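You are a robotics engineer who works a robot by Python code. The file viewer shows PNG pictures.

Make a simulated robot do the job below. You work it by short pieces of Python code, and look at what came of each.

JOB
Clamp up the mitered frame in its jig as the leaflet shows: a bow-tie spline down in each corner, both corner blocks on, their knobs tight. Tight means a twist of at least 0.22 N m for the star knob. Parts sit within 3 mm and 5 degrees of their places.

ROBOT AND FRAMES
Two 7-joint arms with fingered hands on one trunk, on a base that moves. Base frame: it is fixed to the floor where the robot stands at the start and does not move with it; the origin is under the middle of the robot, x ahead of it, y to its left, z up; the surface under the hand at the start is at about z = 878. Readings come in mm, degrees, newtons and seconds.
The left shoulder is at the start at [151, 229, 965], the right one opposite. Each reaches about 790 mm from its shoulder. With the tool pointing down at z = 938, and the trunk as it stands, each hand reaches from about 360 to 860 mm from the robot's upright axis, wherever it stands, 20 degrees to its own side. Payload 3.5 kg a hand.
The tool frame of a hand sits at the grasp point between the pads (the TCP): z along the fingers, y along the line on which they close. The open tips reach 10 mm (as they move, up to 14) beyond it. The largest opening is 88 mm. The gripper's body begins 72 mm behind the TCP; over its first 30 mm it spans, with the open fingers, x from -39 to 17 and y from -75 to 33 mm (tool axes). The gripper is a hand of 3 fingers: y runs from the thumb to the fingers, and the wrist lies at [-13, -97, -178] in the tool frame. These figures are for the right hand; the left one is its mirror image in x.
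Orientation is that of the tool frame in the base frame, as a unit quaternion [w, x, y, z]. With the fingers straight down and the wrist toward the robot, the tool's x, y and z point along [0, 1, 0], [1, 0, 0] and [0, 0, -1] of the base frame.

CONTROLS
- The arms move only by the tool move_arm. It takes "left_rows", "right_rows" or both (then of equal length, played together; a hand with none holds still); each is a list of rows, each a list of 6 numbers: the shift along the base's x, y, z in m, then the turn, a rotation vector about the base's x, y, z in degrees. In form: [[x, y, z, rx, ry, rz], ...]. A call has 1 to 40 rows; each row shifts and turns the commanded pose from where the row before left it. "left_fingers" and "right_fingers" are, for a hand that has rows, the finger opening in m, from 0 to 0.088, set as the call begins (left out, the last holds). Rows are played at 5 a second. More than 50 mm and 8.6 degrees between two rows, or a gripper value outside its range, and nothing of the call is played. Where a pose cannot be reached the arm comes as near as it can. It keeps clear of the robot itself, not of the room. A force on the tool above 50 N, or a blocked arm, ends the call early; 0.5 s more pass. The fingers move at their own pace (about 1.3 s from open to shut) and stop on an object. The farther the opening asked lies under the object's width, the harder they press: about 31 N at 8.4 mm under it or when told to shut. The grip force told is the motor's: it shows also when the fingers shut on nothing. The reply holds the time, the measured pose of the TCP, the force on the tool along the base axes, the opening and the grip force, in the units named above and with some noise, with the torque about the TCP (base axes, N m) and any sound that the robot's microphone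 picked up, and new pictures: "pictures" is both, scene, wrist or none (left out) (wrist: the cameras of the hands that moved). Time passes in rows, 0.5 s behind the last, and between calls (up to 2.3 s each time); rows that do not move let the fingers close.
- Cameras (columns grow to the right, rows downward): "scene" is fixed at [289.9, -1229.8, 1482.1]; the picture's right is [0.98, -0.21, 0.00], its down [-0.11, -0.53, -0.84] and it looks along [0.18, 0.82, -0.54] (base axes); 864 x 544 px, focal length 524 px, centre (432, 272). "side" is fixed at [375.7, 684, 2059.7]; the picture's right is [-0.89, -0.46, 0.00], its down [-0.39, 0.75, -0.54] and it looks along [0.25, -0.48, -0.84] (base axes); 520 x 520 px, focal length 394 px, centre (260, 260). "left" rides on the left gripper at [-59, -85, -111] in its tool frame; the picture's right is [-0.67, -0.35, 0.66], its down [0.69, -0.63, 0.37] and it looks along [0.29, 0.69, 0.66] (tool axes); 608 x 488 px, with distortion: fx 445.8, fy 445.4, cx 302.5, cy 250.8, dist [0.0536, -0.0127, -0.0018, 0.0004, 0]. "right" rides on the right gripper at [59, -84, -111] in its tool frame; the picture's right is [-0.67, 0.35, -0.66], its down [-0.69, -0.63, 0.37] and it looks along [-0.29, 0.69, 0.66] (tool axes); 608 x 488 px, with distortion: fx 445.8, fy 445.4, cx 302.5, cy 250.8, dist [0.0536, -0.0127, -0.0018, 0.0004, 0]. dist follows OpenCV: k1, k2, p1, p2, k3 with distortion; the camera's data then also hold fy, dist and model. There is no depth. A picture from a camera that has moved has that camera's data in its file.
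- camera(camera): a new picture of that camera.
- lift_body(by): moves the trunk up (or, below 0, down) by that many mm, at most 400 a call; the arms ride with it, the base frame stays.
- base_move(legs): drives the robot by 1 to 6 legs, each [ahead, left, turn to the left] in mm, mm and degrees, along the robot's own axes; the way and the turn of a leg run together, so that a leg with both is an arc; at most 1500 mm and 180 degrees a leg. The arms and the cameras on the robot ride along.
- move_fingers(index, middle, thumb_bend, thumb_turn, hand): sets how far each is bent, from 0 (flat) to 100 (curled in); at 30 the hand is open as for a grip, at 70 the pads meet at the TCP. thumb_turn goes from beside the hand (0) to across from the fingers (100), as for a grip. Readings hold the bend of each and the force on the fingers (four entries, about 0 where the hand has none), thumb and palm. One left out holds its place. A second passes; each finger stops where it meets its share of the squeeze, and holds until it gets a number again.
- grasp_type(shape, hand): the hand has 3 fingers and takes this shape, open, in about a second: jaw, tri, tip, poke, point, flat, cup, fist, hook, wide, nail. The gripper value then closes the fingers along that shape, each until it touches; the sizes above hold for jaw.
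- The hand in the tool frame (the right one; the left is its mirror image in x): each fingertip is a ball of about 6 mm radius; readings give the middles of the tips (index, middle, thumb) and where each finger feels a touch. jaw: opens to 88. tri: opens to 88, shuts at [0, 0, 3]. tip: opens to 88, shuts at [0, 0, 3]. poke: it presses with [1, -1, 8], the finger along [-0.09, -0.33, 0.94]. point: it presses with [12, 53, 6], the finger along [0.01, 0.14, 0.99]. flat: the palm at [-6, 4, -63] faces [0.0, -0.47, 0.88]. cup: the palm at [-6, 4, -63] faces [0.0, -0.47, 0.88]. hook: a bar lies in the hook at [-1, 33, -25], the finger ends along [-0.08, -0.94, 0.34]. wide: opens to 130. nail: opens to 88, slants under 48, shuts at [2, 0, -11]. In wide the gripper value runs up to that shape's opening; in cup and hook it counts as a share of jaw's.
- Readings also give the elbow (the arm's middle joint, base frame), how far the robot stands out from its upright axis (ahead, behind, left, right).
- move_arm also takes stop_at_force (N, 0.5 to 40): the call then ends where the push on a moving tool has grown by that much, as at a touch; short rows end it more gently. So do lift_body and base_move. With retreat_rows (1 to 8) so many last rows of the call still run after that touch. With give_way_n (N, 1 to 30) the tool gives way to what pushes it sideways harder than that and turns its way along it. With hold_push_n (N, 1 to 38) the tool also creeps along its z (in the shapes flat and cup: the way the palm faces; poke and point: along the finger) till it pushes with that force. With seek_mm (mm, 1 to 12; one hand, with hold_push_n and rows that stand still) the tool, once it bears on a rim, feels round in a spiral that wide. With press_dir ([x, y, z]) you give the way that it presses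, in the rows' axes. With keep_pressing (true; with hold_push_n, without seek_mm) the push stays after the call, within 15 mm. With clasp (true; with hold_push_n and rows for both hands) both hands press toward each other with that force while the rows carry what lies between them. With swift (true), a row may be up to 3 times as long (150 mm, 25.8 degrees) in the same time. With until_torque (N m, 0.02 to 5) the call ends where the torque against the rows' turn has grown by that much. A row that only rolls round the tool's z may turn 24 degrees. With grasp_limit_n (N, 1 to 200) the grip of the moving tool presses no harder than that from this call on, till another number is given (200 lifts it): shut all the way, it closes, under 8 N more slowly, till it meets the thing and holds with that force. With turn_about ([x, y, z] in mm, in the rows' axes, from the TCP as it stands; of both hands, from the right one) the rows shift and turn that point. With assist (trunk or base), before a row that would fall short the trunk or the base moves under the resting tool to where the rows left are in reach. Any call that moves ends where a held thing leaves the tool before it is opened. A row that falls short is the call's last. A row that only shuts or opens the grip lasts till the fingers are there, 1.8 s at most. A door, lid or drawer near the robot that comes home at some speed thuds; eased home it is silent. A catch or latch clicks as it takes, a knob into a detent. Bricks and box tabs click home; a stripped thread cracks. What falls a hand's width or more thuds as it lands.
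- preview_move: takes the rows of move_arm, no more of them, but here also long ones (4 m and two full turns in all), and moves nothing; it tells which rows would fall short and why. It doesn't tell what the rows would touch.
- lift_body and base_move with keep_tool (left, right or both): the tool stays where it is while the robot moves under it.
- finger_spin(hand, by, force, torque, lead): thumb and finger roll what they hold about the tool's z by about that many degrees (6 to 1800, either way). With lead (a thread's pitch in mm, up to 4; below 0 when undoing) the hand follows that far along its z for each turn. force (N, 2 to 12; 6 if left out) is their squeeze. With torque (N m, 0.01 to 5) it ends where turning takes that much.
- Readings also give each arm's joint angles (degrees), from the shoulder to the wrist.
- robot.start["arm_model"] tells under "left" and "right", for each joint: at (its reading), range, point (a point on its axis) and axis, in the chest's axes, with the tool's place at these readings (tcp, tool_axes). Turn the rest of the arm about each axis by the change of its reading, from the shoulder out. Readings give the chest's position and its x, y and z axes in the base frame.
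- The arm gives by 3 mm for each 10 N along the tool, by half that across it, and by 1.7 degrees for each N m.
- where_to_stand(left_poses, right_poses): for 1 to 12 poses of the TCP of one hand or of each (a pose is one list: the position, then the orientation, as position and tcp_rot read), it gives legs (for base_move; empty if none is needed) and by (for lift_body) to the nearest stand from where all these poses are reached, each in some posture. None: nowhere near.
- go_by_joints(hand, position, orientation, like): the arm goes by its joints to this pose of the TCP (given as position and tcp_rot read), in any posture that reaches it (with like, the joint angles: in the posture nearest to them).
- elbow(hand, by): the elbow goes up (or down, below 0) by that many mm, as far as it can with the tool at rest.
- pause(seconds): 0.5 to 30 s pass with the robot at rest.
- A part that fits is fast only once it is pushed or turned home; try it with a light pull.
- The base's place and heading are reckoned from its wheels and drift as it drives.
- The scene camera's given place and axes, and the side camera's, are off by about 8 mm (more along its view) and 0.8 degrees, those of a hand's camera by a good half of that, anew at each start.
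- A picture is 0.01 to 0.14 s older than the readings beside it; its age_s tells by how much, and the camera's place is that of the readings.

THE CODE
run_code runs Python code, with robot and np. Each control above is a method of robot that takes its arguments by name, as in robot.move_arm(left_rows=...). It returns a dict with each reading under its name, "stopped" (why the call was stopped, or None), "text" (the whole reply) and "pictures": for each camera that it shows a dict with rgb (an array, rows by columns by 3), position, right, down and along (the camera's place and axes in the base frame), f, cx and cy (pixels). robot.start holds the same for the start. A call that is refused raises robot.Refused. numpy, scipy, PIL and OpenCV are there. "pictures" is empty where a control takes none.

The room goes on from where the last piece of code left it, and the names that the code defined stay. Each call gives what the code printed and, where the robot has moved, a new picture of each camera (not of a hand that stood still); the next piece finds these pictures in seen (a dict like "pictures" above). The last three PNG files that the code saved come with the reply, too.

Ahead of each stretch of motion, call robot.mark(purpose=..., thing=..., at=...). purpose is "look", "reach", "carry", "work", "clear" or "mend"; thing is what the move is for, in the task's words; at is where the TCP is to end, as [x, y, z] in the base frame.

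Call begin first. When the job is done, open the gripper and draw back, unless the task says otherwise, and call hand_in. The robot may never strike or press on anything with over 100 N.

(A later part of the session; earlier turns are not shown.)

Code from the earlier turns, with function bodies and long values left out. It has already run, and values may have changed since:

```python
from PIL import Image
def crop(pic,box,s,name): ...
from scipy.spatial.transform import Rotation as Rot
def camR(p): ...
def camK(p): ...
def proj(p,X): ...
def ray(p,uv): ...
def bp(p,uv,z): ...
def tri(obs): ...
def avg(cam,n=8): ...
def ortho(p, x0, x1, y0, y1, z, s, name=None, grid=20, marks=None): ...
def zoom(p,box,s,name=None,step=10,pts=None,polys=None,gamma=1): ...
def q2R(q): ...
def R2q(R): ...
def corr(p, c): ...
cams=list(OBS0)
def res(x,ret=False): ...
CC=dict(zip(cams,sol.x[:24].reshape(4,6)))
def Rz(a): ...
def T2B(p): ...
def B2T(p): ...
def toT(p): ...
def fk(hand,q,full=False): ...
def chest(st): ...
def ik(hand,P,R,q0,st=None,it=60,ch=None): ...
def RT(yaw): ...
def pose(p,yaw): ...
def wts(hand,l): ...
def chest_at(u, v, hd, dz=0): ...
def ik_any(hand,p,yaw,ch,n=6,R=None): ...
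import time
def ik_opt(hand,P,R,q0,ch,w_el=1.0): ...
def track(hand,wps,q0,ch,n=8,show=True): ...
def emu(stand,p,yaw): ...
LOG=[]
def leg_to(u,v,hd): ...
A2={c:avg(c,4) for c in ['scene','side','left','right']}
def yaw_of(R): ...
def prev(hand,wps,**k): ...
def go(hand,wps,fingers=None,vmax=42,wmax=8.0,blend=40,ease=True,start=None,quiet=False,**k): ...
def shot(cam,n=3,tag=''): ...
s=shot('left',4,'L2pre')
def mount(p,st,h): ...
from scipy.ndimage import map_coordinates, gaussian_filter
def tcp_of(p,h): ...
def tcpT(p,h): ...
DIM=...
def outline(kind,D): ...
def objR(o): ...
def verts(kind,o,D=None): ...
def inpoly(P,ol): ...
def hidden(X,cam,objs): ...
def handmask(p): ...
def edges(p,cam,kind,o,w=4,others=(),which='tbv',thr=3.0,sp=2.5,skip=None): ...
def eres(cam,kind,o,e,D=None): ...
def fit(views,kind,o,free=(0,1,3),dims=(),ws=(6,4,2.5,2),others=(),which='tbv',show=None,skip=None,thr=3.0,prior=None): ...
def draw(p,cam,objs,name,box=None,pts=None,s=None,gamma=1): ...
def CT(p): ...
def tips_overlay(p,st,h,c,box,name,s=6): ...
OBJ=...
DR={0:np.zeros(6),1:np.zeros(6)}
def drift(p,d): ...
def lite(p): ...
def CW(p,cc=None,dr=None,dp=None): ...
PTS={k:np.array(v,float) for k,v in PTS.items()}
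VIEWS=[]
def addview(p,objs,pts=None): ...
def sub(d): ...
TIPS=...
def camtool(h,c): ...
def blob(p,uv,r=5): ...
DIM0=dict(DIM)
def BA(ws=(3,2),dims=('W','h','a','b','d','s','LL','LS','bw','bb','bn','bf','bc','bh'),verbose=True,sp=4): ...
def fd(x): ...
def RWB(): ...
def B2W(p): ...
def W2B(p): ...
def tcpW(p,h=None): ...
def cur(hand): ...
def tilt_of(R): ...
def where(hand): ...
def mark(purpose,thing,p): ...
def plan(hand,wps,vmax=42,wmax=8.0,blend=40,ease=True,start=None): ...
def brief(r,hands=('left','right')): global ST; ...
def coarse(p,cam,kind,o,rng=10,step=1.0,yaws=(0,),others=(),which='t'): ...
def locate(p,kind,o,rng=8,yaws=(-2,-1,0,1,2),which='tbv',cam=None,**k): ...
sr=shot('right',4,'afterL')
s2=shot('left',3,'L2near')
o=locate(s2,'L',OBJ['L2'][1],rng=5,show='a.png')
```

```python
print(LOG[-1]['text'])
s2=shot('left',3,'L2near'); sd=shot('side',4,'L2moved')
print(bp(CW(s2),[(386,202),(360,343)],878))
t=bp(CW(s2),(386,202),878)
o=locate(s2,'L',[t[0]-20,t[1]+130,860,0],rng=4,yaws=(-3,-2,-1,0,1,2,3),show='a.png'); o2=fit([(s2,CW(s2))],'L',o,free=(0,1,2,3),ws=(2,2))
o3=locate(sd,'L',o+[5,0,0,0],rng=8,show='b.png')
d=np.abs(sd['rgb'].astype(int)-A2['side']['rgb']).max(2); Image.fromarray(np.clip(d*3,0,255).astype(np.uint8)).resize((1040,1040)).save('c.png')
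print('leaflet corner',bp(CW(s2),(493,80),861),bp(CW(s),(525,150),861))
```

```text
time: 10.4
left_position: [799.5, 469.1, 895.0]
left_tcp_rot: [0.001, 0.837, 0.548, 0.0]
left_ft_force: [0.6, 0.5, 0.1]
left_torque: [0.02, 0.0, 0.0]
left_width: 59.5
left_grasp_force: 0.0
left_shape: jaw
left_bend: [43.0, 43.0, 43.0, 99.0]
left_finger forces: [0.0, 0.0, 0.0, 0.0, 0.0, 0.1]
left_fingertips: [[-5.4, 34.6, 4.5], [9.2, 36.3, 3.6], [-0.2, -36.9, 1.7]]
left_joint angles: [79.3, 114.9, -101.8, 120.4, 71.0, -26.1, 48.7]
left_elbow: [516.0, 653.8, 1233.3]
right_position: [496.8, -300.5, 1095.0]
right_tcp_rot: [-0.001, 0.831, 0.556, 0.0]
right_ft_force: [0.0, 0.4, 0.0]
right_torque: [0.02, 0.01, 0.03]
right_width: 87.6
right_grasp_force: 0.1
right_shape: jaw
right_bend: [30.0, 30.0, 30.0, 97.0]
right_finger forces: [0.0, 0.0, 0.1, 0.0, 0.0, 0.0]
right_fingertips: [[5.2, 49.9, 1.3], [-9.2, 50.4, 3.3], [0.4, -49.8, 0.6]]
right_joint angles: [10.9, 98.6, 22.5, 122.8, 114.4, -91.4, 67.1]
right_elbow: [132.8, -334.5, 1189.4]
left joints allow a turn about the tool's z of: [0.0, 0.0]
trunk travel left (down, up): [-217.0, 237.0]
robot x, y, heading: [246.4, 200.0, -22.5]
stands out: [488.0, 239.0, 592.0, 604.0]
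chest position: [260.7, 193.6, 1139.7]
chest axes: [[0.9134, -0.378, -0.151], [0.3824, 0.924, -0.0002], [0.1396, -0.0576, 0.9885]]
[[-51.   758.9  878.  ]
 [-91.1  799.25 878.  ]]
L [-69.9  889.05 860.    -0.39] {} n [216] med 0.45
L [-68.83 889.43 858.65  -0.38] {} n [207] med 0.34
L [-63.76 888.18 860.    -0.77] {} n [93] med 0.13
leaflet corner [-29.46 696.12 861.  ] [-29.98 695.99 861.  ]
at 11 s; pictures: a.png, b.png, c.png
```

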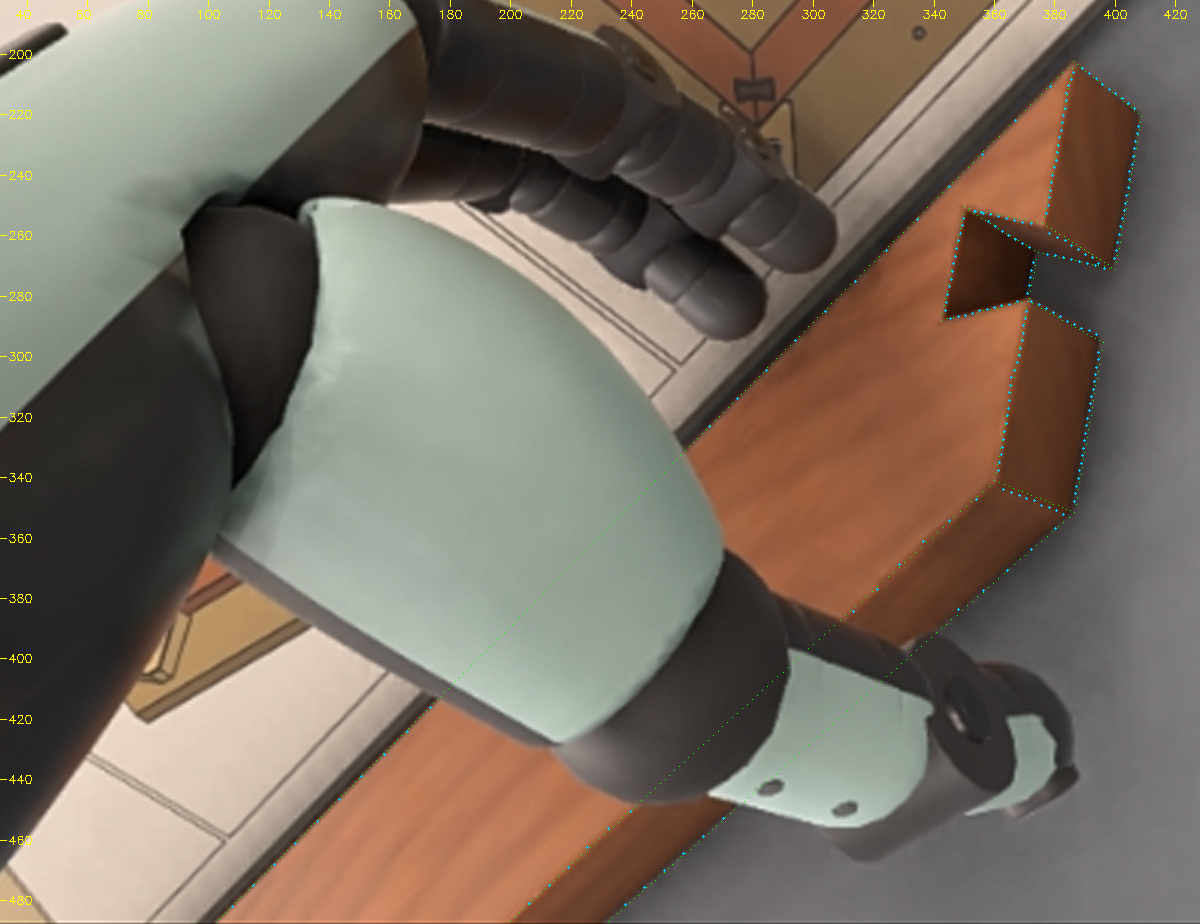

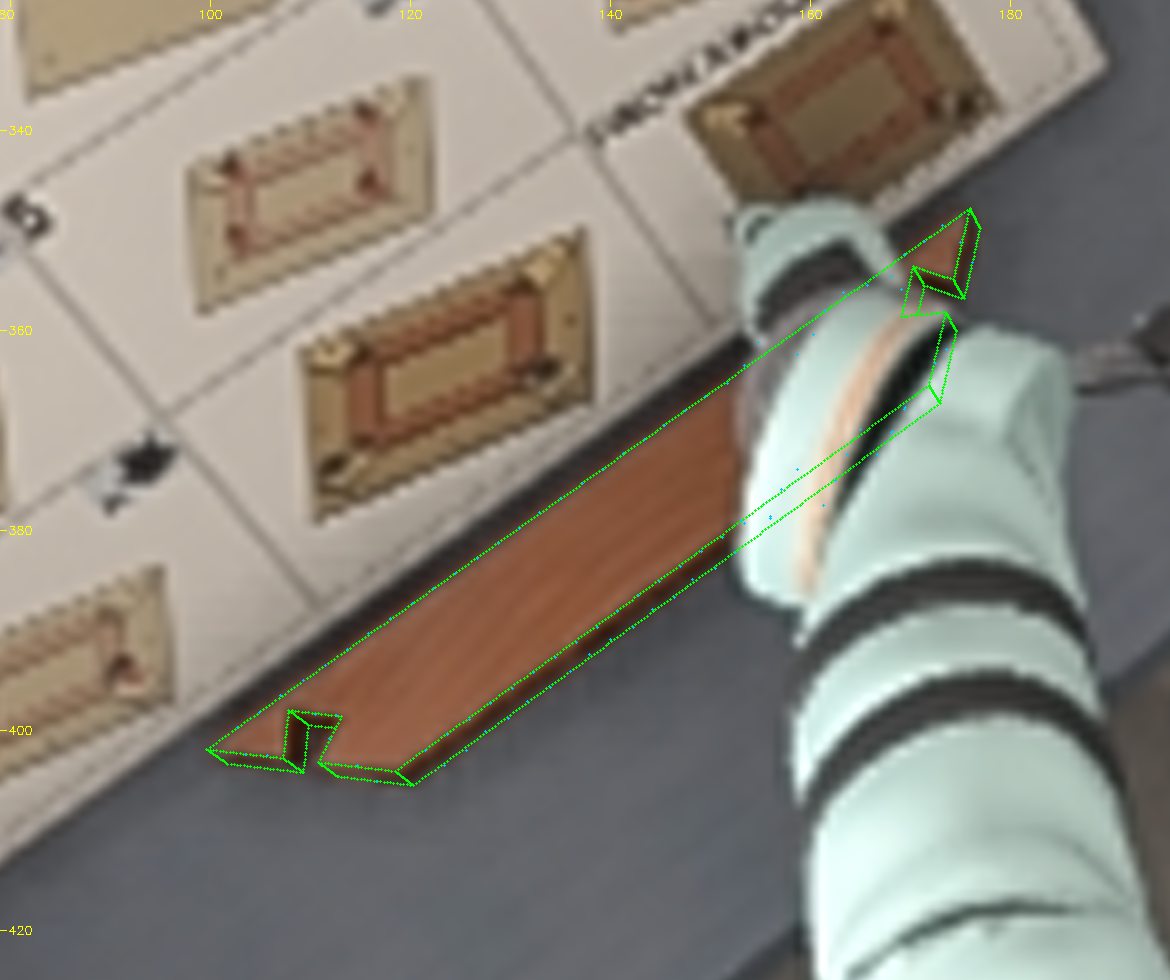

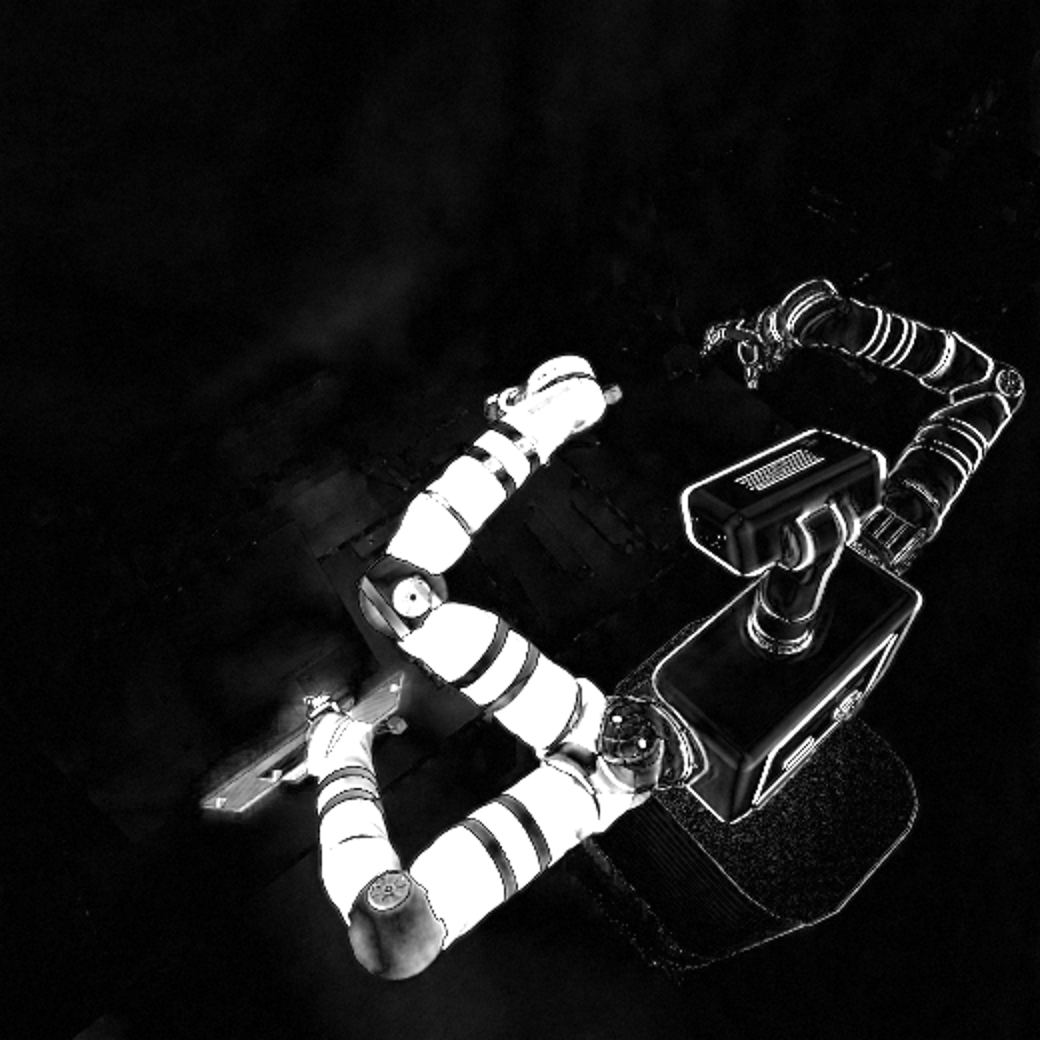

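```python
def corr(p,c):
    R=camR(p); q=dict(p)
    q['position']=p['position']+R.T@c[:3]
    q['right'],q['down'],q['along']=Rot.from_rotvec(np.radians(c[3:6])).as_matrix().T@R
    if len(c)>6:
        q['f']=p['f']*(1+c[6]/100)
        if 'fy' in p: q['fy']=p['fy']*(1+c[6]/100)
    return q
for c in cams: CC[c]=np.r_[CC[c][:6],0]
DPS=np.array([.8,.8,.8,.08,.08,.08])
def BA(ws=(3,2),dims=('W','h','a','b','d','s','LL','LS','bw','bb','bn','bf','bc','bh'),verbose=True,sp=4,only=None):
    used=sorted({n for v in VIEWS for n in v['objs']}-{'J'}); upts=sorted({n for v in VIEWS for n in v['pts']})
    stands=sorted({v['p']['stand'] for v in VIEWS if v['p']['cam'] in('left','right')})
    for w in ws:
        for v in VIEWS:
            c=CW(v['p'],dp=v['dp']); v['e']={n:edges(v['p'],c,*OBJ[n],w=w if v['p']['cam'] in('left','right') else min(w,2),others=[OBJ[m] for m in v['objs'] if m!=n]+v.get('occ',[]),sp=sp,thr=4,which='tb' if n in('J',) else 'tv' if n in('FL','FR') else v.get('which','tbv')) for n in v['objs']}
        idx={};x0=[]
        def add(k,val): idx[k]=slice(len(x0),len(x0)+len(val)); x0.extend(val)
        for c in cams: add(('c',c),CC[c])
        for k in stands: add(('d',k),DR[k])
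        for n in used: add(('o',n),OBJ[n][1][[0,1,3]])
        for n in upts: add(('p',n),PTS[n])
        add('D',[DIM[k] for k in dims])
        for i,v in enumerate(VIEWS): add(('v',i),v['dp'])
        x0=np.array(x0,float)
        def unpack(x):
            cc={c:x[idx['c',c]] for c in cams}; dr={**DR,**{k:x[idx['d',k]] for k in stands}}
            ob={'J':OBJ['J']}
            for n in used:
                o=OBJ[n][1].copy(); o[[0,1,3]]=x[idx['o',n]]; ob[n]=(OBJ[n][0],o)
            return cc,dr,ob,{n:x[idx['p',n]] for n in upts},{**DIM,**dict(zip(dims,x[idx['D']]))}
        def vres(i,x,U):
            cc,dr,ob,pt,D=U; v=VIEWS[i]; dp=x[idx['v',i]]; c=CW(v['p'],cc,dr,dp); r=[eres(c,*ob[n],e,D)/.7 for n,e in v['e'].items() if len(e)]
            v['ne']=sum(map(len,r))
            for n,uv in v['pts'].items(): r.append((proj(c,pt[n])-uv)/.4)
            r.append(dp/(DPS if v['p']['cam'] in('left','right') else 1e-3))
            return np.concatenate(r)
        def pri(x,U):
            cc,dr,ob,pt,D=U; r=[]
            for c in cams:
                sg=(3,0.45) if c in('left','right') else (8,0.9); r+=[cc[c][:3]/sg[0],cc[c][3:6]/sg[1],cc[c][6:]/1.0]
            for k in stands:
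                r.append(dr[k]/[30,30,3,.15,.15,3])
                if k>0: r.append((dr[k][2:5]-dr[0][2:5])/[.3,.05,.05])
            ct={h:camtool(h,cc[h]) for h in('left','right')}
            for h,X,uv in TIPS: r.append((proj(ct[h],X)-uv)/(2. if X[1]>0 else 5))
            for n,pn in[('FL','BL'),('FR','BR')]: r.append((ob[n][1][:2]-pt[pn][:2])/.2)
            for n in upts:
                if n[0]=='S': r.append([(pt[n][2]-878.5)/.4])
                r.append((pt[n]-PTS[n])/50)
            r.append(np.array([(D[k]-DIM0[k])/(.1 if k in('W','LL','LS','h','bh') else 1.5) for k in dims]))
            r.append((x-x0)*1e-3)
            return np.concatenate(r)
        x=x0.copy()
        for it in range(3):
            U=unpack(x); rs=[vres(i,x,U) for i in range(len(VIEWS))]+[pri(x,U)]; off=np.r_[0,np.cumsum([len(a) for a in rs])]
            J=np.zeros((off[-1],len(x))); ise=np.zeros(off[-1],bool)
            for i,v in enumerate(VIEWS): ise[off[i]:off[i]+v['ne']]=True
            for k,sl in idx.items():
                dep=[i for i,v in enumerate(VIEWS) if k=='D' or (k[0]=='c' and v['p']['cam']==k[1]) or (k[0]=='d' and v['p']['stand']==k[1] and v['p']['cam'] in('left','right')) or (k[0]=='o' and k[1] in v['objs']) or (k[0]=='p' and k[1] in v['pts']) or (k[0]=='v' and k[1]==i)]
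                for j in range(sl.start,sl.stop):
                    x2=x.copy(); x2[j]+=1e-4; U2=unpack(x2)
                    for i in dep: J[off[i]:off[i+1],j]=(vres(i,x2,U2)-rs[i])/1e-4
                    J[off[-2]:,j]=(pri(x2,U2)-rs[-1])/1e-4
            r=np.concatenate(rs); dx=np.zeros(len(x))
            for k in range(12):
                rr=r+J@dx; wt=np.where(ise,1/(1+(rr*.7/max(.35,w/5))**2),1.); Hs=J.T@(J*wt[:,None]); dx=-np.linalg.solve(Hs,J.T@(wt*r))
            x=x+dx
            if np.abs(dx).max()<.3: break
        cc,dr,ob,pt,D=unpack(x); CC.update(cc); DR.update(dr); OBJ.update(ob); PTS.update(pt); DIM.update({k:float(v) for k,v in D.items()})
        for i,v in enumerate(VIEWS): v['dp']=x[idx['v',i]]
    sd=np.sqrt(np.diag(np.linalg.inv(Hs)))
    if verbose:
        for c in cams: print(c,CC[c],'+-',sd[idx['c',c]])
        for k in stands: print('stand',k,DR[k],'+-',sd[idx['d',k]])
        for n in used: print(n,OBJ[n][1],end='; ')
        print(); print({n:np.round(PTS[n],1).tolist() for n in upts}); print({k:round(DIM[k],2) for k in dims})
        for v in VIEWS:
            c=CW(v['p'],dp=v['dp']); print(v['p']['cam'],v['p']['tag'],v['dp'],{n:(len(e),round(float(np.median(np.abs(eres(c,*OBJ[n],e)))),2)) for n,e in v['e'].items() if len(e)},{n:np.round(proj(c,PTS[n])-uv,1).tolist() for n,uv in v['pts'].items() if np.abs(proj(c,PTS[n])-uv).max()>.8})
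        print('tips',[np.round(proj(camtool(h,CC[h]),X)-uv,1).tolist() for h,X,uv in TIPS])
OBJ['L2b']=('L',o); OBJ['L2']=('L',np.array([-85.3,805,860,.13]))
VIEWS[3]['objs'].remove('L2')
addview(s2,['L2b']); addview(sr,['J','FL','FR'])
t=time.time(); BA(ws=(4,2)); print(time.time()-t)
for p,n in[(s,'L2'),(s2,'L2b')]: o=locate(p,'L',OBJ[n][1],rng=3); fit([(p,CW(p))],'L',o,free=(0,1,2,3),ws=(2,2))
where('left')
prev('left',[((o[0]-1.5,o[1]-1,897),o[3]),((o[0]-1.5,o[1]-1,872),o[3]),((o[0]-10,o[1]-1,920),o[3]),((-130,700,1000),0)])
```

```text
left [ 0.64 -0.27 -5.03 -0.37  0.02  0.48 -0.47] +- [0.62 0.76 1.63 0.21 0.14 0.15 0.4 ]
right [-1.32 -1.34  6.57 -0.05  0.29 -0.02  0.52] +- [0.75 0.78 1.84 0.2  0.15 0.14 0.36]
scene [ 3.77  3.72  2.47 -0.37 -1.05  0.72 -0.07] +- [2.01 1.12 5.48 0.06 0.1  0.07 0.52]
side [ 1.61 -0.72 -0.82  0.17 -0.32 -0.34 -0.07] +- [4.99 5.39 6.94 0.22 0.2  0.13 0.51]
stand 0 [-2.42 -0.66  1.36  0.12 -0.    0.18] +- [1.47 1.01 0.99 0.08 0.1  0.21]
stand 1 [ 0.64 11.03  1.41  0.14  0.    0.6 ] +- [1.54 0.83 0.98 0.07 0.1  0.22]
B1 [  52.29 -327.35  860.   -173.34]; B2 [ 229.66 -108.74  860.    -70.65]; FL [ 119.96  149.99  878.   -134.96]; FR [ 119.95 -149.92  878.    135.16]; L1 [ -18.27  441.14  860.   -102.1 ]; L2 [-80.92 804.89 860.     0.05]; L2b [-64.92 889.69 860.    -0.52]; S1 [-43.83 233.38 860.   -91.49]; S2 [-31.18 331.29 860.   -94.56]; 
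{'BL': [120.0, 149.9, 898.9], 'BR': [119.9, -149.9, 898.8], 'SB': [140.2, 0.1, 878.7], 'SF': [-140.7, 1.1, 878.5], 'SL': [0.0, 170.2, 878.8], 'SR': [-0.2, -170.2, 878.6], 'bat': [164.6, 242.4, 880.4], 'bat2': [166.0, 578.0, 881.2], 'stL': [-120.4, 149.9, 907.3], 'stR': [-120.4, -149.8, 907.0]}
{'W': 39.91, 'h': 17.85, 'a': 4.96, 'b': 8.09, 'd': 13.32, 's': 28.09, 'LL': 260.01, 'LS': 199.97, 'bw': 25.93, 'bb': 25.87, 'bn': 27.54, 'bf': 48.02, 'bc': 8.04, 'bh': 19.99}
left A0 [-0.26 -0.01  0.03  0.   -0.02 -0.03] {'J': (36, 0.06), 'FL': (41, 0.12), 'L1': (137, 0.08), 'S1': (144, 0.2), 'S2': (131, 0.13)} {}
right A0 [-0.22  0.36  0.26 -0.04 -0.   -0.  ] {'J': (71, 0.05), 'FL': (59, 0.18), 'FR': (54, 0.15)} {}
scene A0 [0. 0. 0. 0. 0. 0.] {'J': (153, 0.09), 'FL': (17, 0.12), 'FR': (22, 0.07), 'B1': (39, 0.1), 'L1': (60, 0.14), 'S2': (50, 0.15)} {}
side A2 [0. 0. 0. 0. 0. 0.] {'J': (95, 0.32), 'FR': (5, 0.15), 'L1': (40, 0.14), 'S1': (29, 0.11), 'S2': (30, 0.09), 'B2': (7, 0.26)} {}
right A2 [-0.4   0.23  0.71 -0.01 -0.02  0.02] {'J': (48, 0.05), 'FL': (85, 0.11), 'FR': (56, 0.13)} {}
left A2 [-0.18  0.12 -0.26 -0.01 -0.    0.04] {'L1': (92, 0.17), 'S2': (37, 0.18)} {}
left L2pre [-0.36 -0.19 -0.36  0.   -0.02  0.01] {'L2': (161, 0.11)} {}
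left L2near [ 0.17  0.09  0.17 -0.01  0.02 -0.  ] {'L2b': (148, 0.21)} {}
right afterL [ 0.5  -0.24 -0.51  0.04  0.04 -0.02] {'J': (53, 0.06), 'FL': (85, 0.08), 'FR': (57, 0.09)} {}
tips [[0.1, 0.3], [-0.3, -1.3], [2.3, 1.2], [0.2, -0.2], [-2.6, -0.4], [1.0, -0.9], [-1.0, -0.2]]
15.666508674621582
L [-81.25 804.93 860.     0.05] {} n [207] med 0.15
L [-80.9  804.79 859.27   0.07] {} n [205] med 0.11
L [-64.58 889.81 860.    -0.55] {} n [215] med 0.24
L [-64.81 889.73 860.29  -0.54] {} n [216] med 0.24
  now left [-82.25 804.58 898.58] yaw -0.44 tilt [ 0.1  -0.06]
11 rows: every row is in reach
left fingertips at the last pose, as now bent (base frame): [[745.0, 375.0, 993.0], [751.0, 387.0, 994.0], [681.0, 407.0, 995.0]]
at 11 s; pictures: scene, side
```

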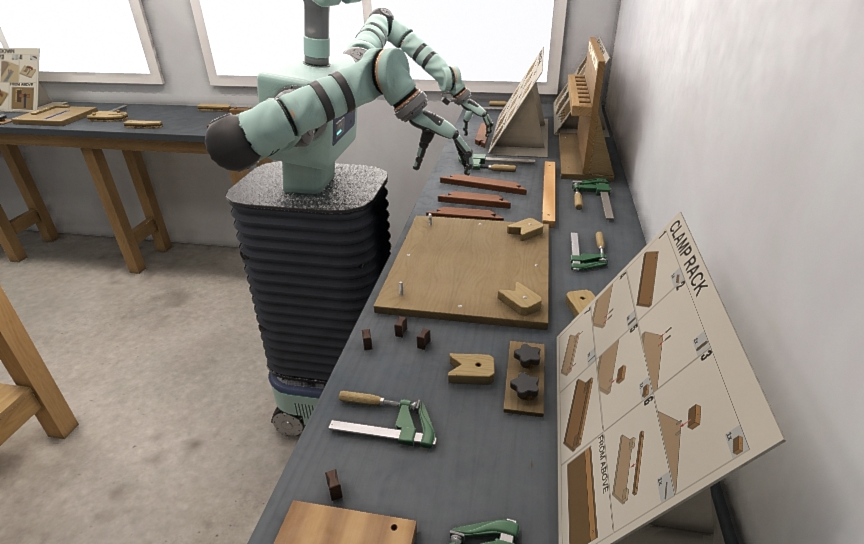

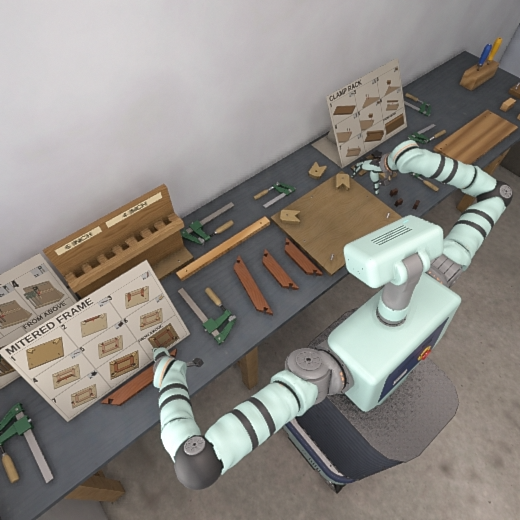

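```python
o=OBJ['L2b'][1].copy(); o[:2]=[-64.6,889.8]
mark('mend','long frame rail',(o[0],o[1],872.5))
r=go('left',[((o[0]-1.5,o[1]-1,896),o[3])],fingers=53,vmax=30)
s3=shot('left',3,'L2near2')
o=locate(s3,'L',o,rng=4,show='a.png')
```

```text
t 12.0 stopped: None
  left W [-64.83 889.96 897.31] yaw -0.45 tilt [ 0.21 -0.14] (read [-64.1 890.4 896.3] ) F [-0.1  0.1 -0.5] M [ 0.02 -0.   -0.01] w 53.3 g 0.0 
     q [77.1, 112.3, -102.6, 101.4, 114.8, -21.0, -0.8] el [-403.  866. 1231.] ff [0.1, 0.0, 0.0, 0.0, 0.0, 0.0] tips [[-5.4, 31.3, 4.5], [9.2, 32.3, 2.7], [0.5, -32.4, 3.2]]
  >> ["left joints allow a turn about the tool's z of: [0.0, 0.0]"]
L [-63.89 888.44 860.    -0.46] {} n [179] med 0.29
at 12 s; pictures: scene, left, side, a.png
```

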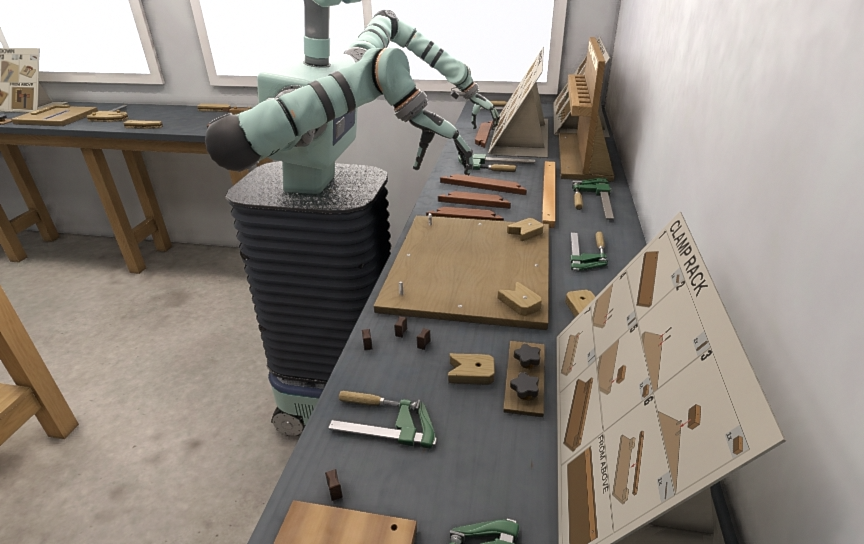

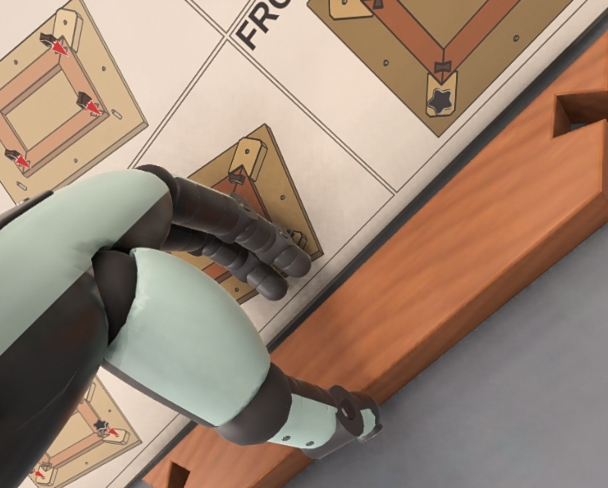

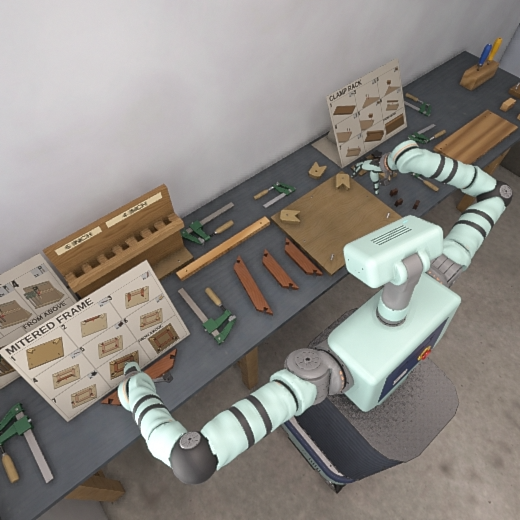

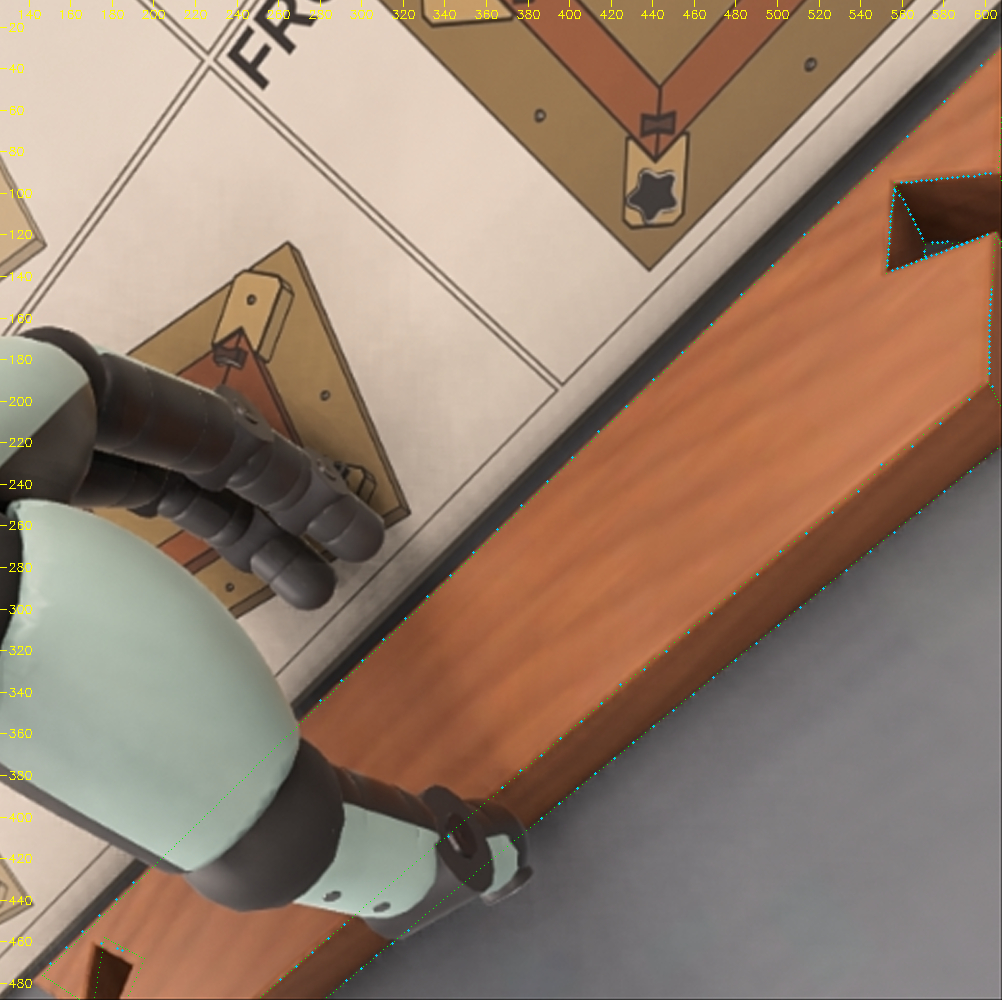

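```python
o1=fit([(s3,CW(s3))],'L',o+[0,1,1,0],free=(0,1,2,3),ws=(6,5,3,2),which='t',show='a.png')
o1=fit([(s3,CW(s3))],'L',o1,free=(0,1,2,3),ws=(2,2),which='tbv')
o2=fit([(s3,CW(s3))],'L',np.r_[o1,0,0],free=(0,1,2,3,4,5),ws=(3,2),which='tbv',show='b.png')
```

```text
L [-65.21 889.19 862.27  -0.62] {} n [147] med 0.24
L [-65.16 889.16 862.26  -0.61] {} n [198] med 0.31
L [-64.72 888.83 861.7   -0.31   0.45  -0.21] {} n [193] med 0.25
at 12 s; pictures: a.png, b.png
```

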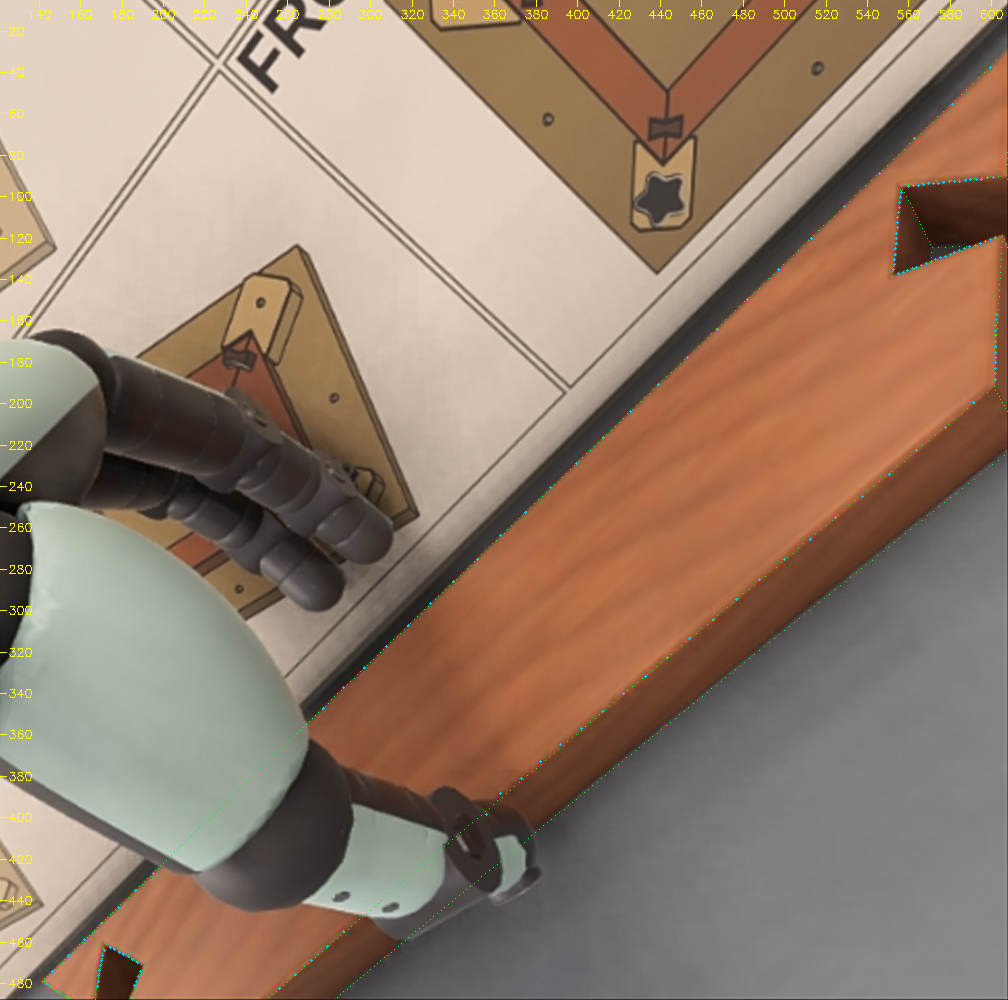

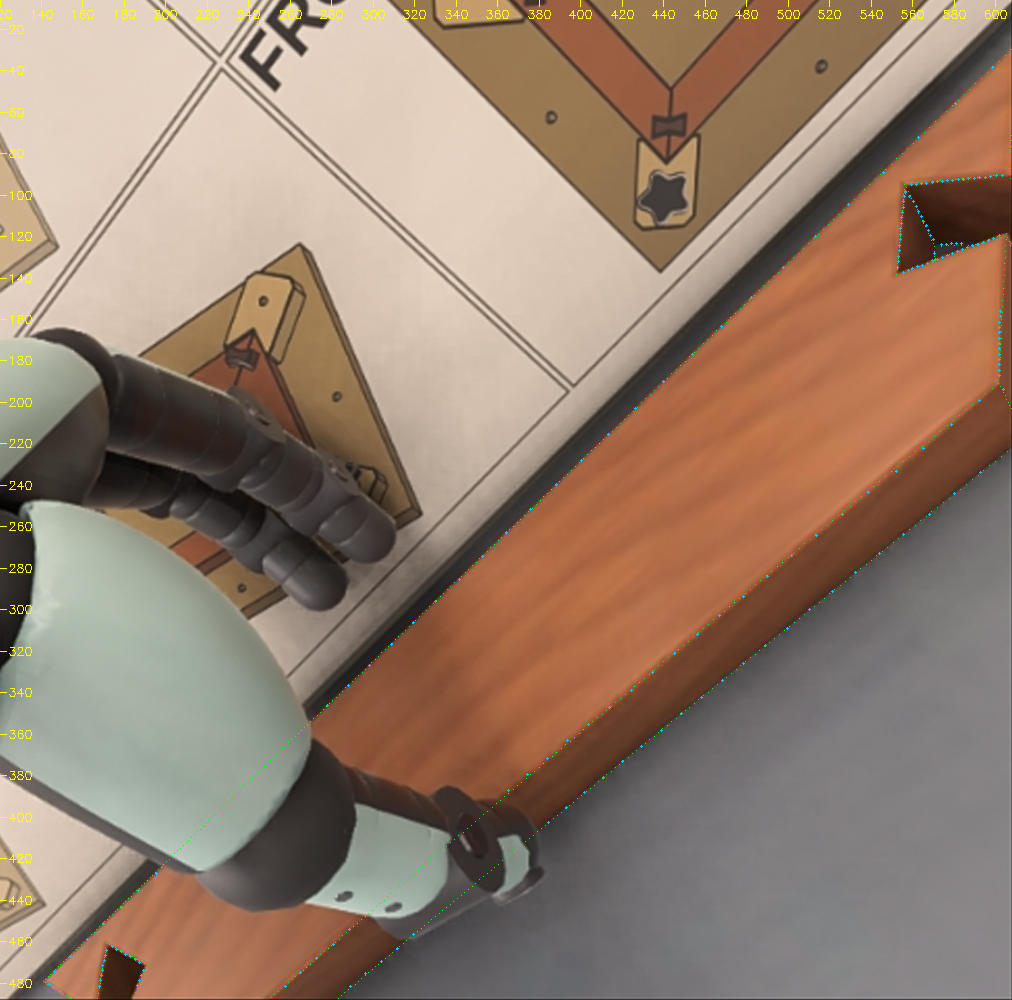

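```python
def close(hand,w=0,n=1,**k):
    return brief(robot.move_arm(**{hand+'_rows':[[0.]*6]*n,hand+'_fingers':w/1000},**k),(hand,))
mark('reach','long frame rail',(-65,888.3,874.3))
r=go('left',[((-65,888.3,874.3),-0.45)],vmax=10,stop_at_force=8)
if not r['stopped']:
    r=close('left',0)
    s4=shot('left',3,'L2held')
    o3=fit([(s4,CW(s4))],'L',o2,free=(0,1,2,3,4,5),ws=(6,4,3,2),which='tbv',show='a.png')
```

```text
t 13.7 stopped: None
  left W [-65.72 889.17 873.67] yaw -0.30 tilt [-0.28 -0.17] (read [-66.8 888.3 873.4] ) F [-3.3 -0.5  2.9] M [ 0.02 -0.15  0.01] w 53.3 g 0.0 
     q [74.6, 109.6, -104.0, 100.1, 115.3, -16.3, -3.2] el [-389.  867. 1228.] ff [0.0, 3.8, 0.0, 0.1, 0.0, 0.1] tips [[-5.4, 31.3, 4.5], [9.2, 32.3, 2.7], [0.5, -32.4, 3.2]]
  >> ["left joints allow a turn about the tool's z of: [0.0, 0.0]"]
t 15.0 stopped: None
  left W [-64.51 889.11 874.18] yaw -0.32 tilt [-0.4   0.01] (read [-64.9 888.7 872.7] ) F [ 0.4 -0.8  0.5] M [ 0.03 -0.04 -0.03] w 34.4 g 30.5 
     q [74.7, 109.6, -103.9, 100.0, 115.7, -16.7, -3.3] el [-392.  867. 1225.] ff [13.9, 6.2, 0.0, 0.1, 18.9, 0.0] tips [[-4.9, 22.2, 3.5], [9.3, 23.1, 3.1], [-0.7, -24.2, 2.1]]
  >> ["left joints allow a turn about the tool's z of: [0.0, 0.0]"]
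L [-64.1  889.64 862.26  -0.21   0.21   0.17] {} n [316] med 0.33
at 15 s; pictures: scene, left, side, a.png
```

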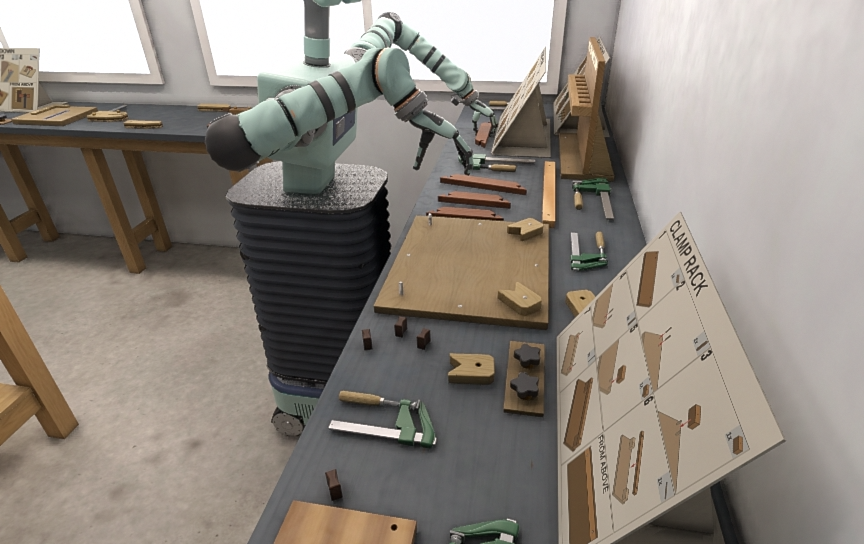

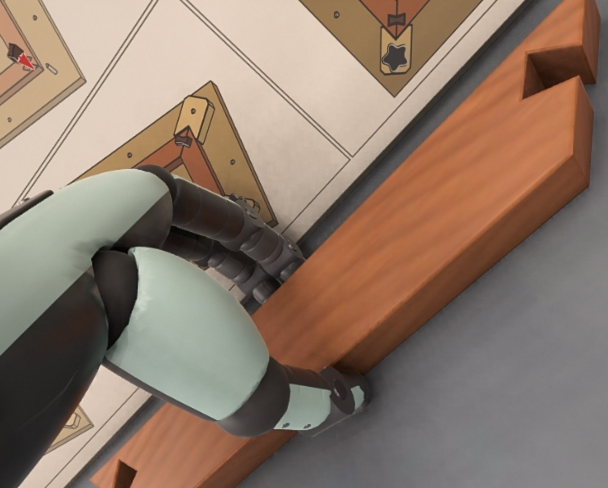

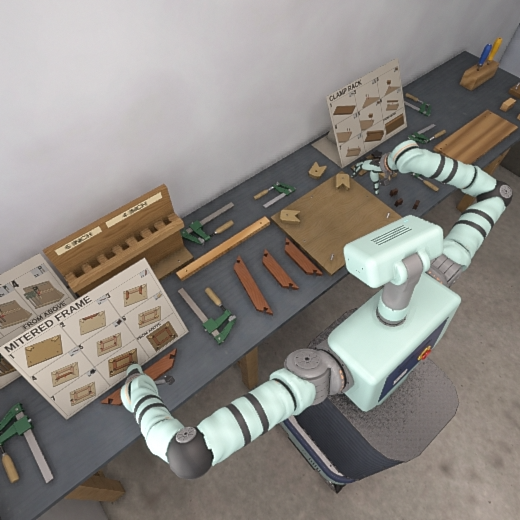

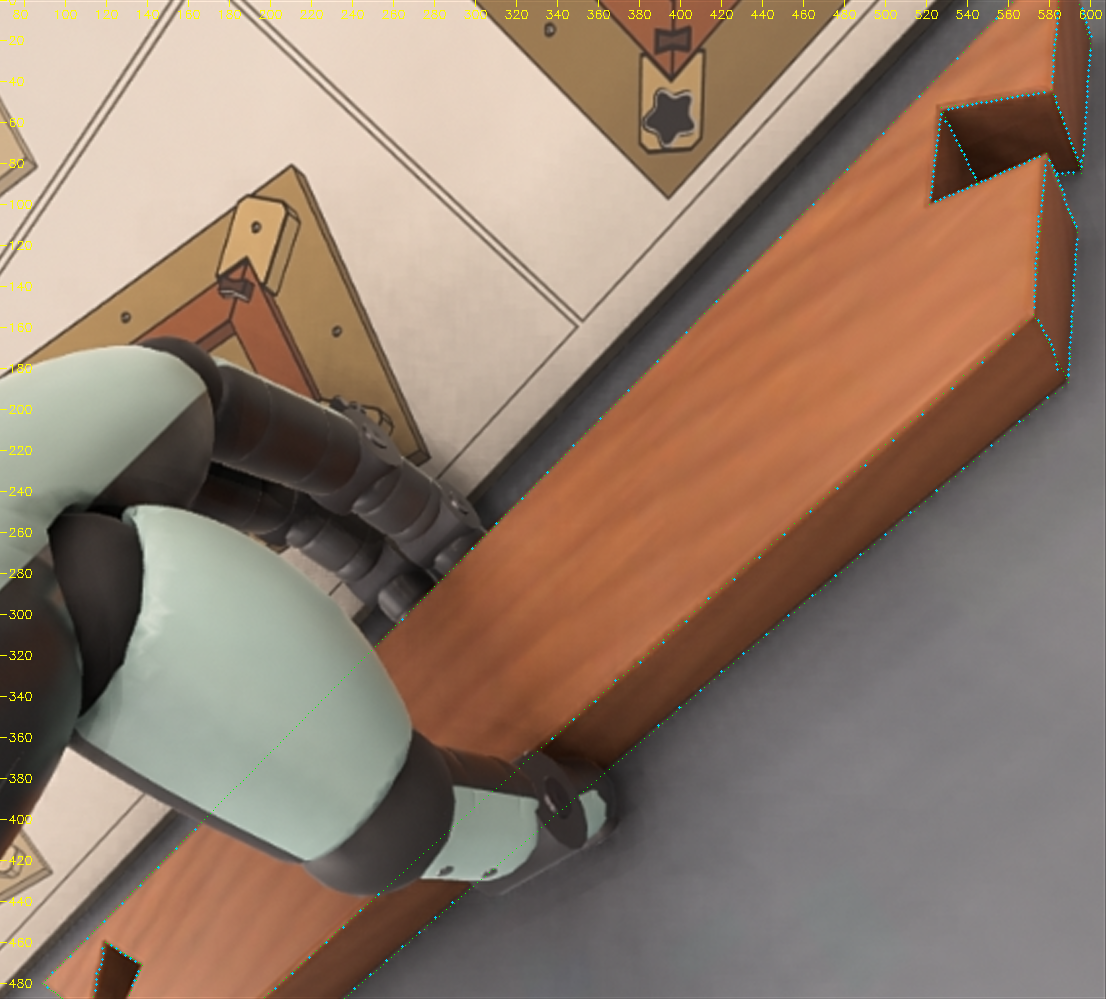

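```python
def inhand(p,o):
    P,R=tcpW(p); return R.T@(np.array(o[:3])-P), R.T@objR(o)
def o_from(P,R):
    y=np.degrees(np.arctan2(R[1,0],R[0,0])); t=np.degrees(Rot.from_matrix(R@Rz(y).T).as_rotvec())
    return np.r_[P,y+t[2],t[0],t[1]]
def held_o(p,G):
    P,R=tcpW(p); return o_from(P+R@G[0],R@G[1])
def fit_held(p,kind,G,**k):
    k.setdefault('ws',(5,3,2)); o=fit([(p,CW(p))],kind,held_o(p,G),free=k.pop('free',(0,1,2,3,4,5)),**k); G2=inhand(p,o)
    print('   in hand',G2[0],np.degrees(Rot.from_matrix(G2[1]@G[1].T).as_rotvec())); return G2,o
G=inhand(s4,o3); print(G[0])
mark('carry','long frame rail',(80,0,890))
wp=[((-74,888,905),-0.3),((-110,840,990),0),((-50,420,1000),0)]
rr=prev('left',wp,blend=60)
if 'every row' in rr['text']:
    r=go('left',wp,blend=60,vmax=38)
    s5=shot('left',3,'L2carry'); G,o=fit_held(s5,'L',G,show='a.png')
```

```text
[ 0.61  0.41 11.91]
16 rows: every row is in reach
left fingertips at the last pose, as now bent (base frame): [[694.0, 90.0, 994.0], [700.0, 102.0, 994.0], [654.0, 113.0, 995.0]]
t 19.5 stopped: None
  left W [-50.35 421.74 997.95] yaw -0.25 tilt [ 0.33 -0.03] (read [-51.3 420.7 997.9] ) F [-0.8 -0.4 -0.3] M [-0.01 -0.01 -0.01] w 27.1 g 31.0 
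     q [104.9, 56.2, -83.9, 131.2, 92.5, -99.6, 131.8] el [-154.  715. 1237.] ff [19.4, 10.2, 0.0, 0.0, 29.7, 0.0] tips [[-4.9, 22.2, 3.5], [9.3, 23.1, 3.1], [-0.6, -24.2, 2.7]]
  >> ["left joints allow a turn about the tool's z of: [150.0, -80.0]"]
L [-49.26 422.27 985.63  -0.21   1.97   0.88] {} n [318] med 0.33
   in hand [ 0.47  1.09 12.33] [0.75 1.02 0.08]
at 20 s; pictures: scene, left, side, a.png
```

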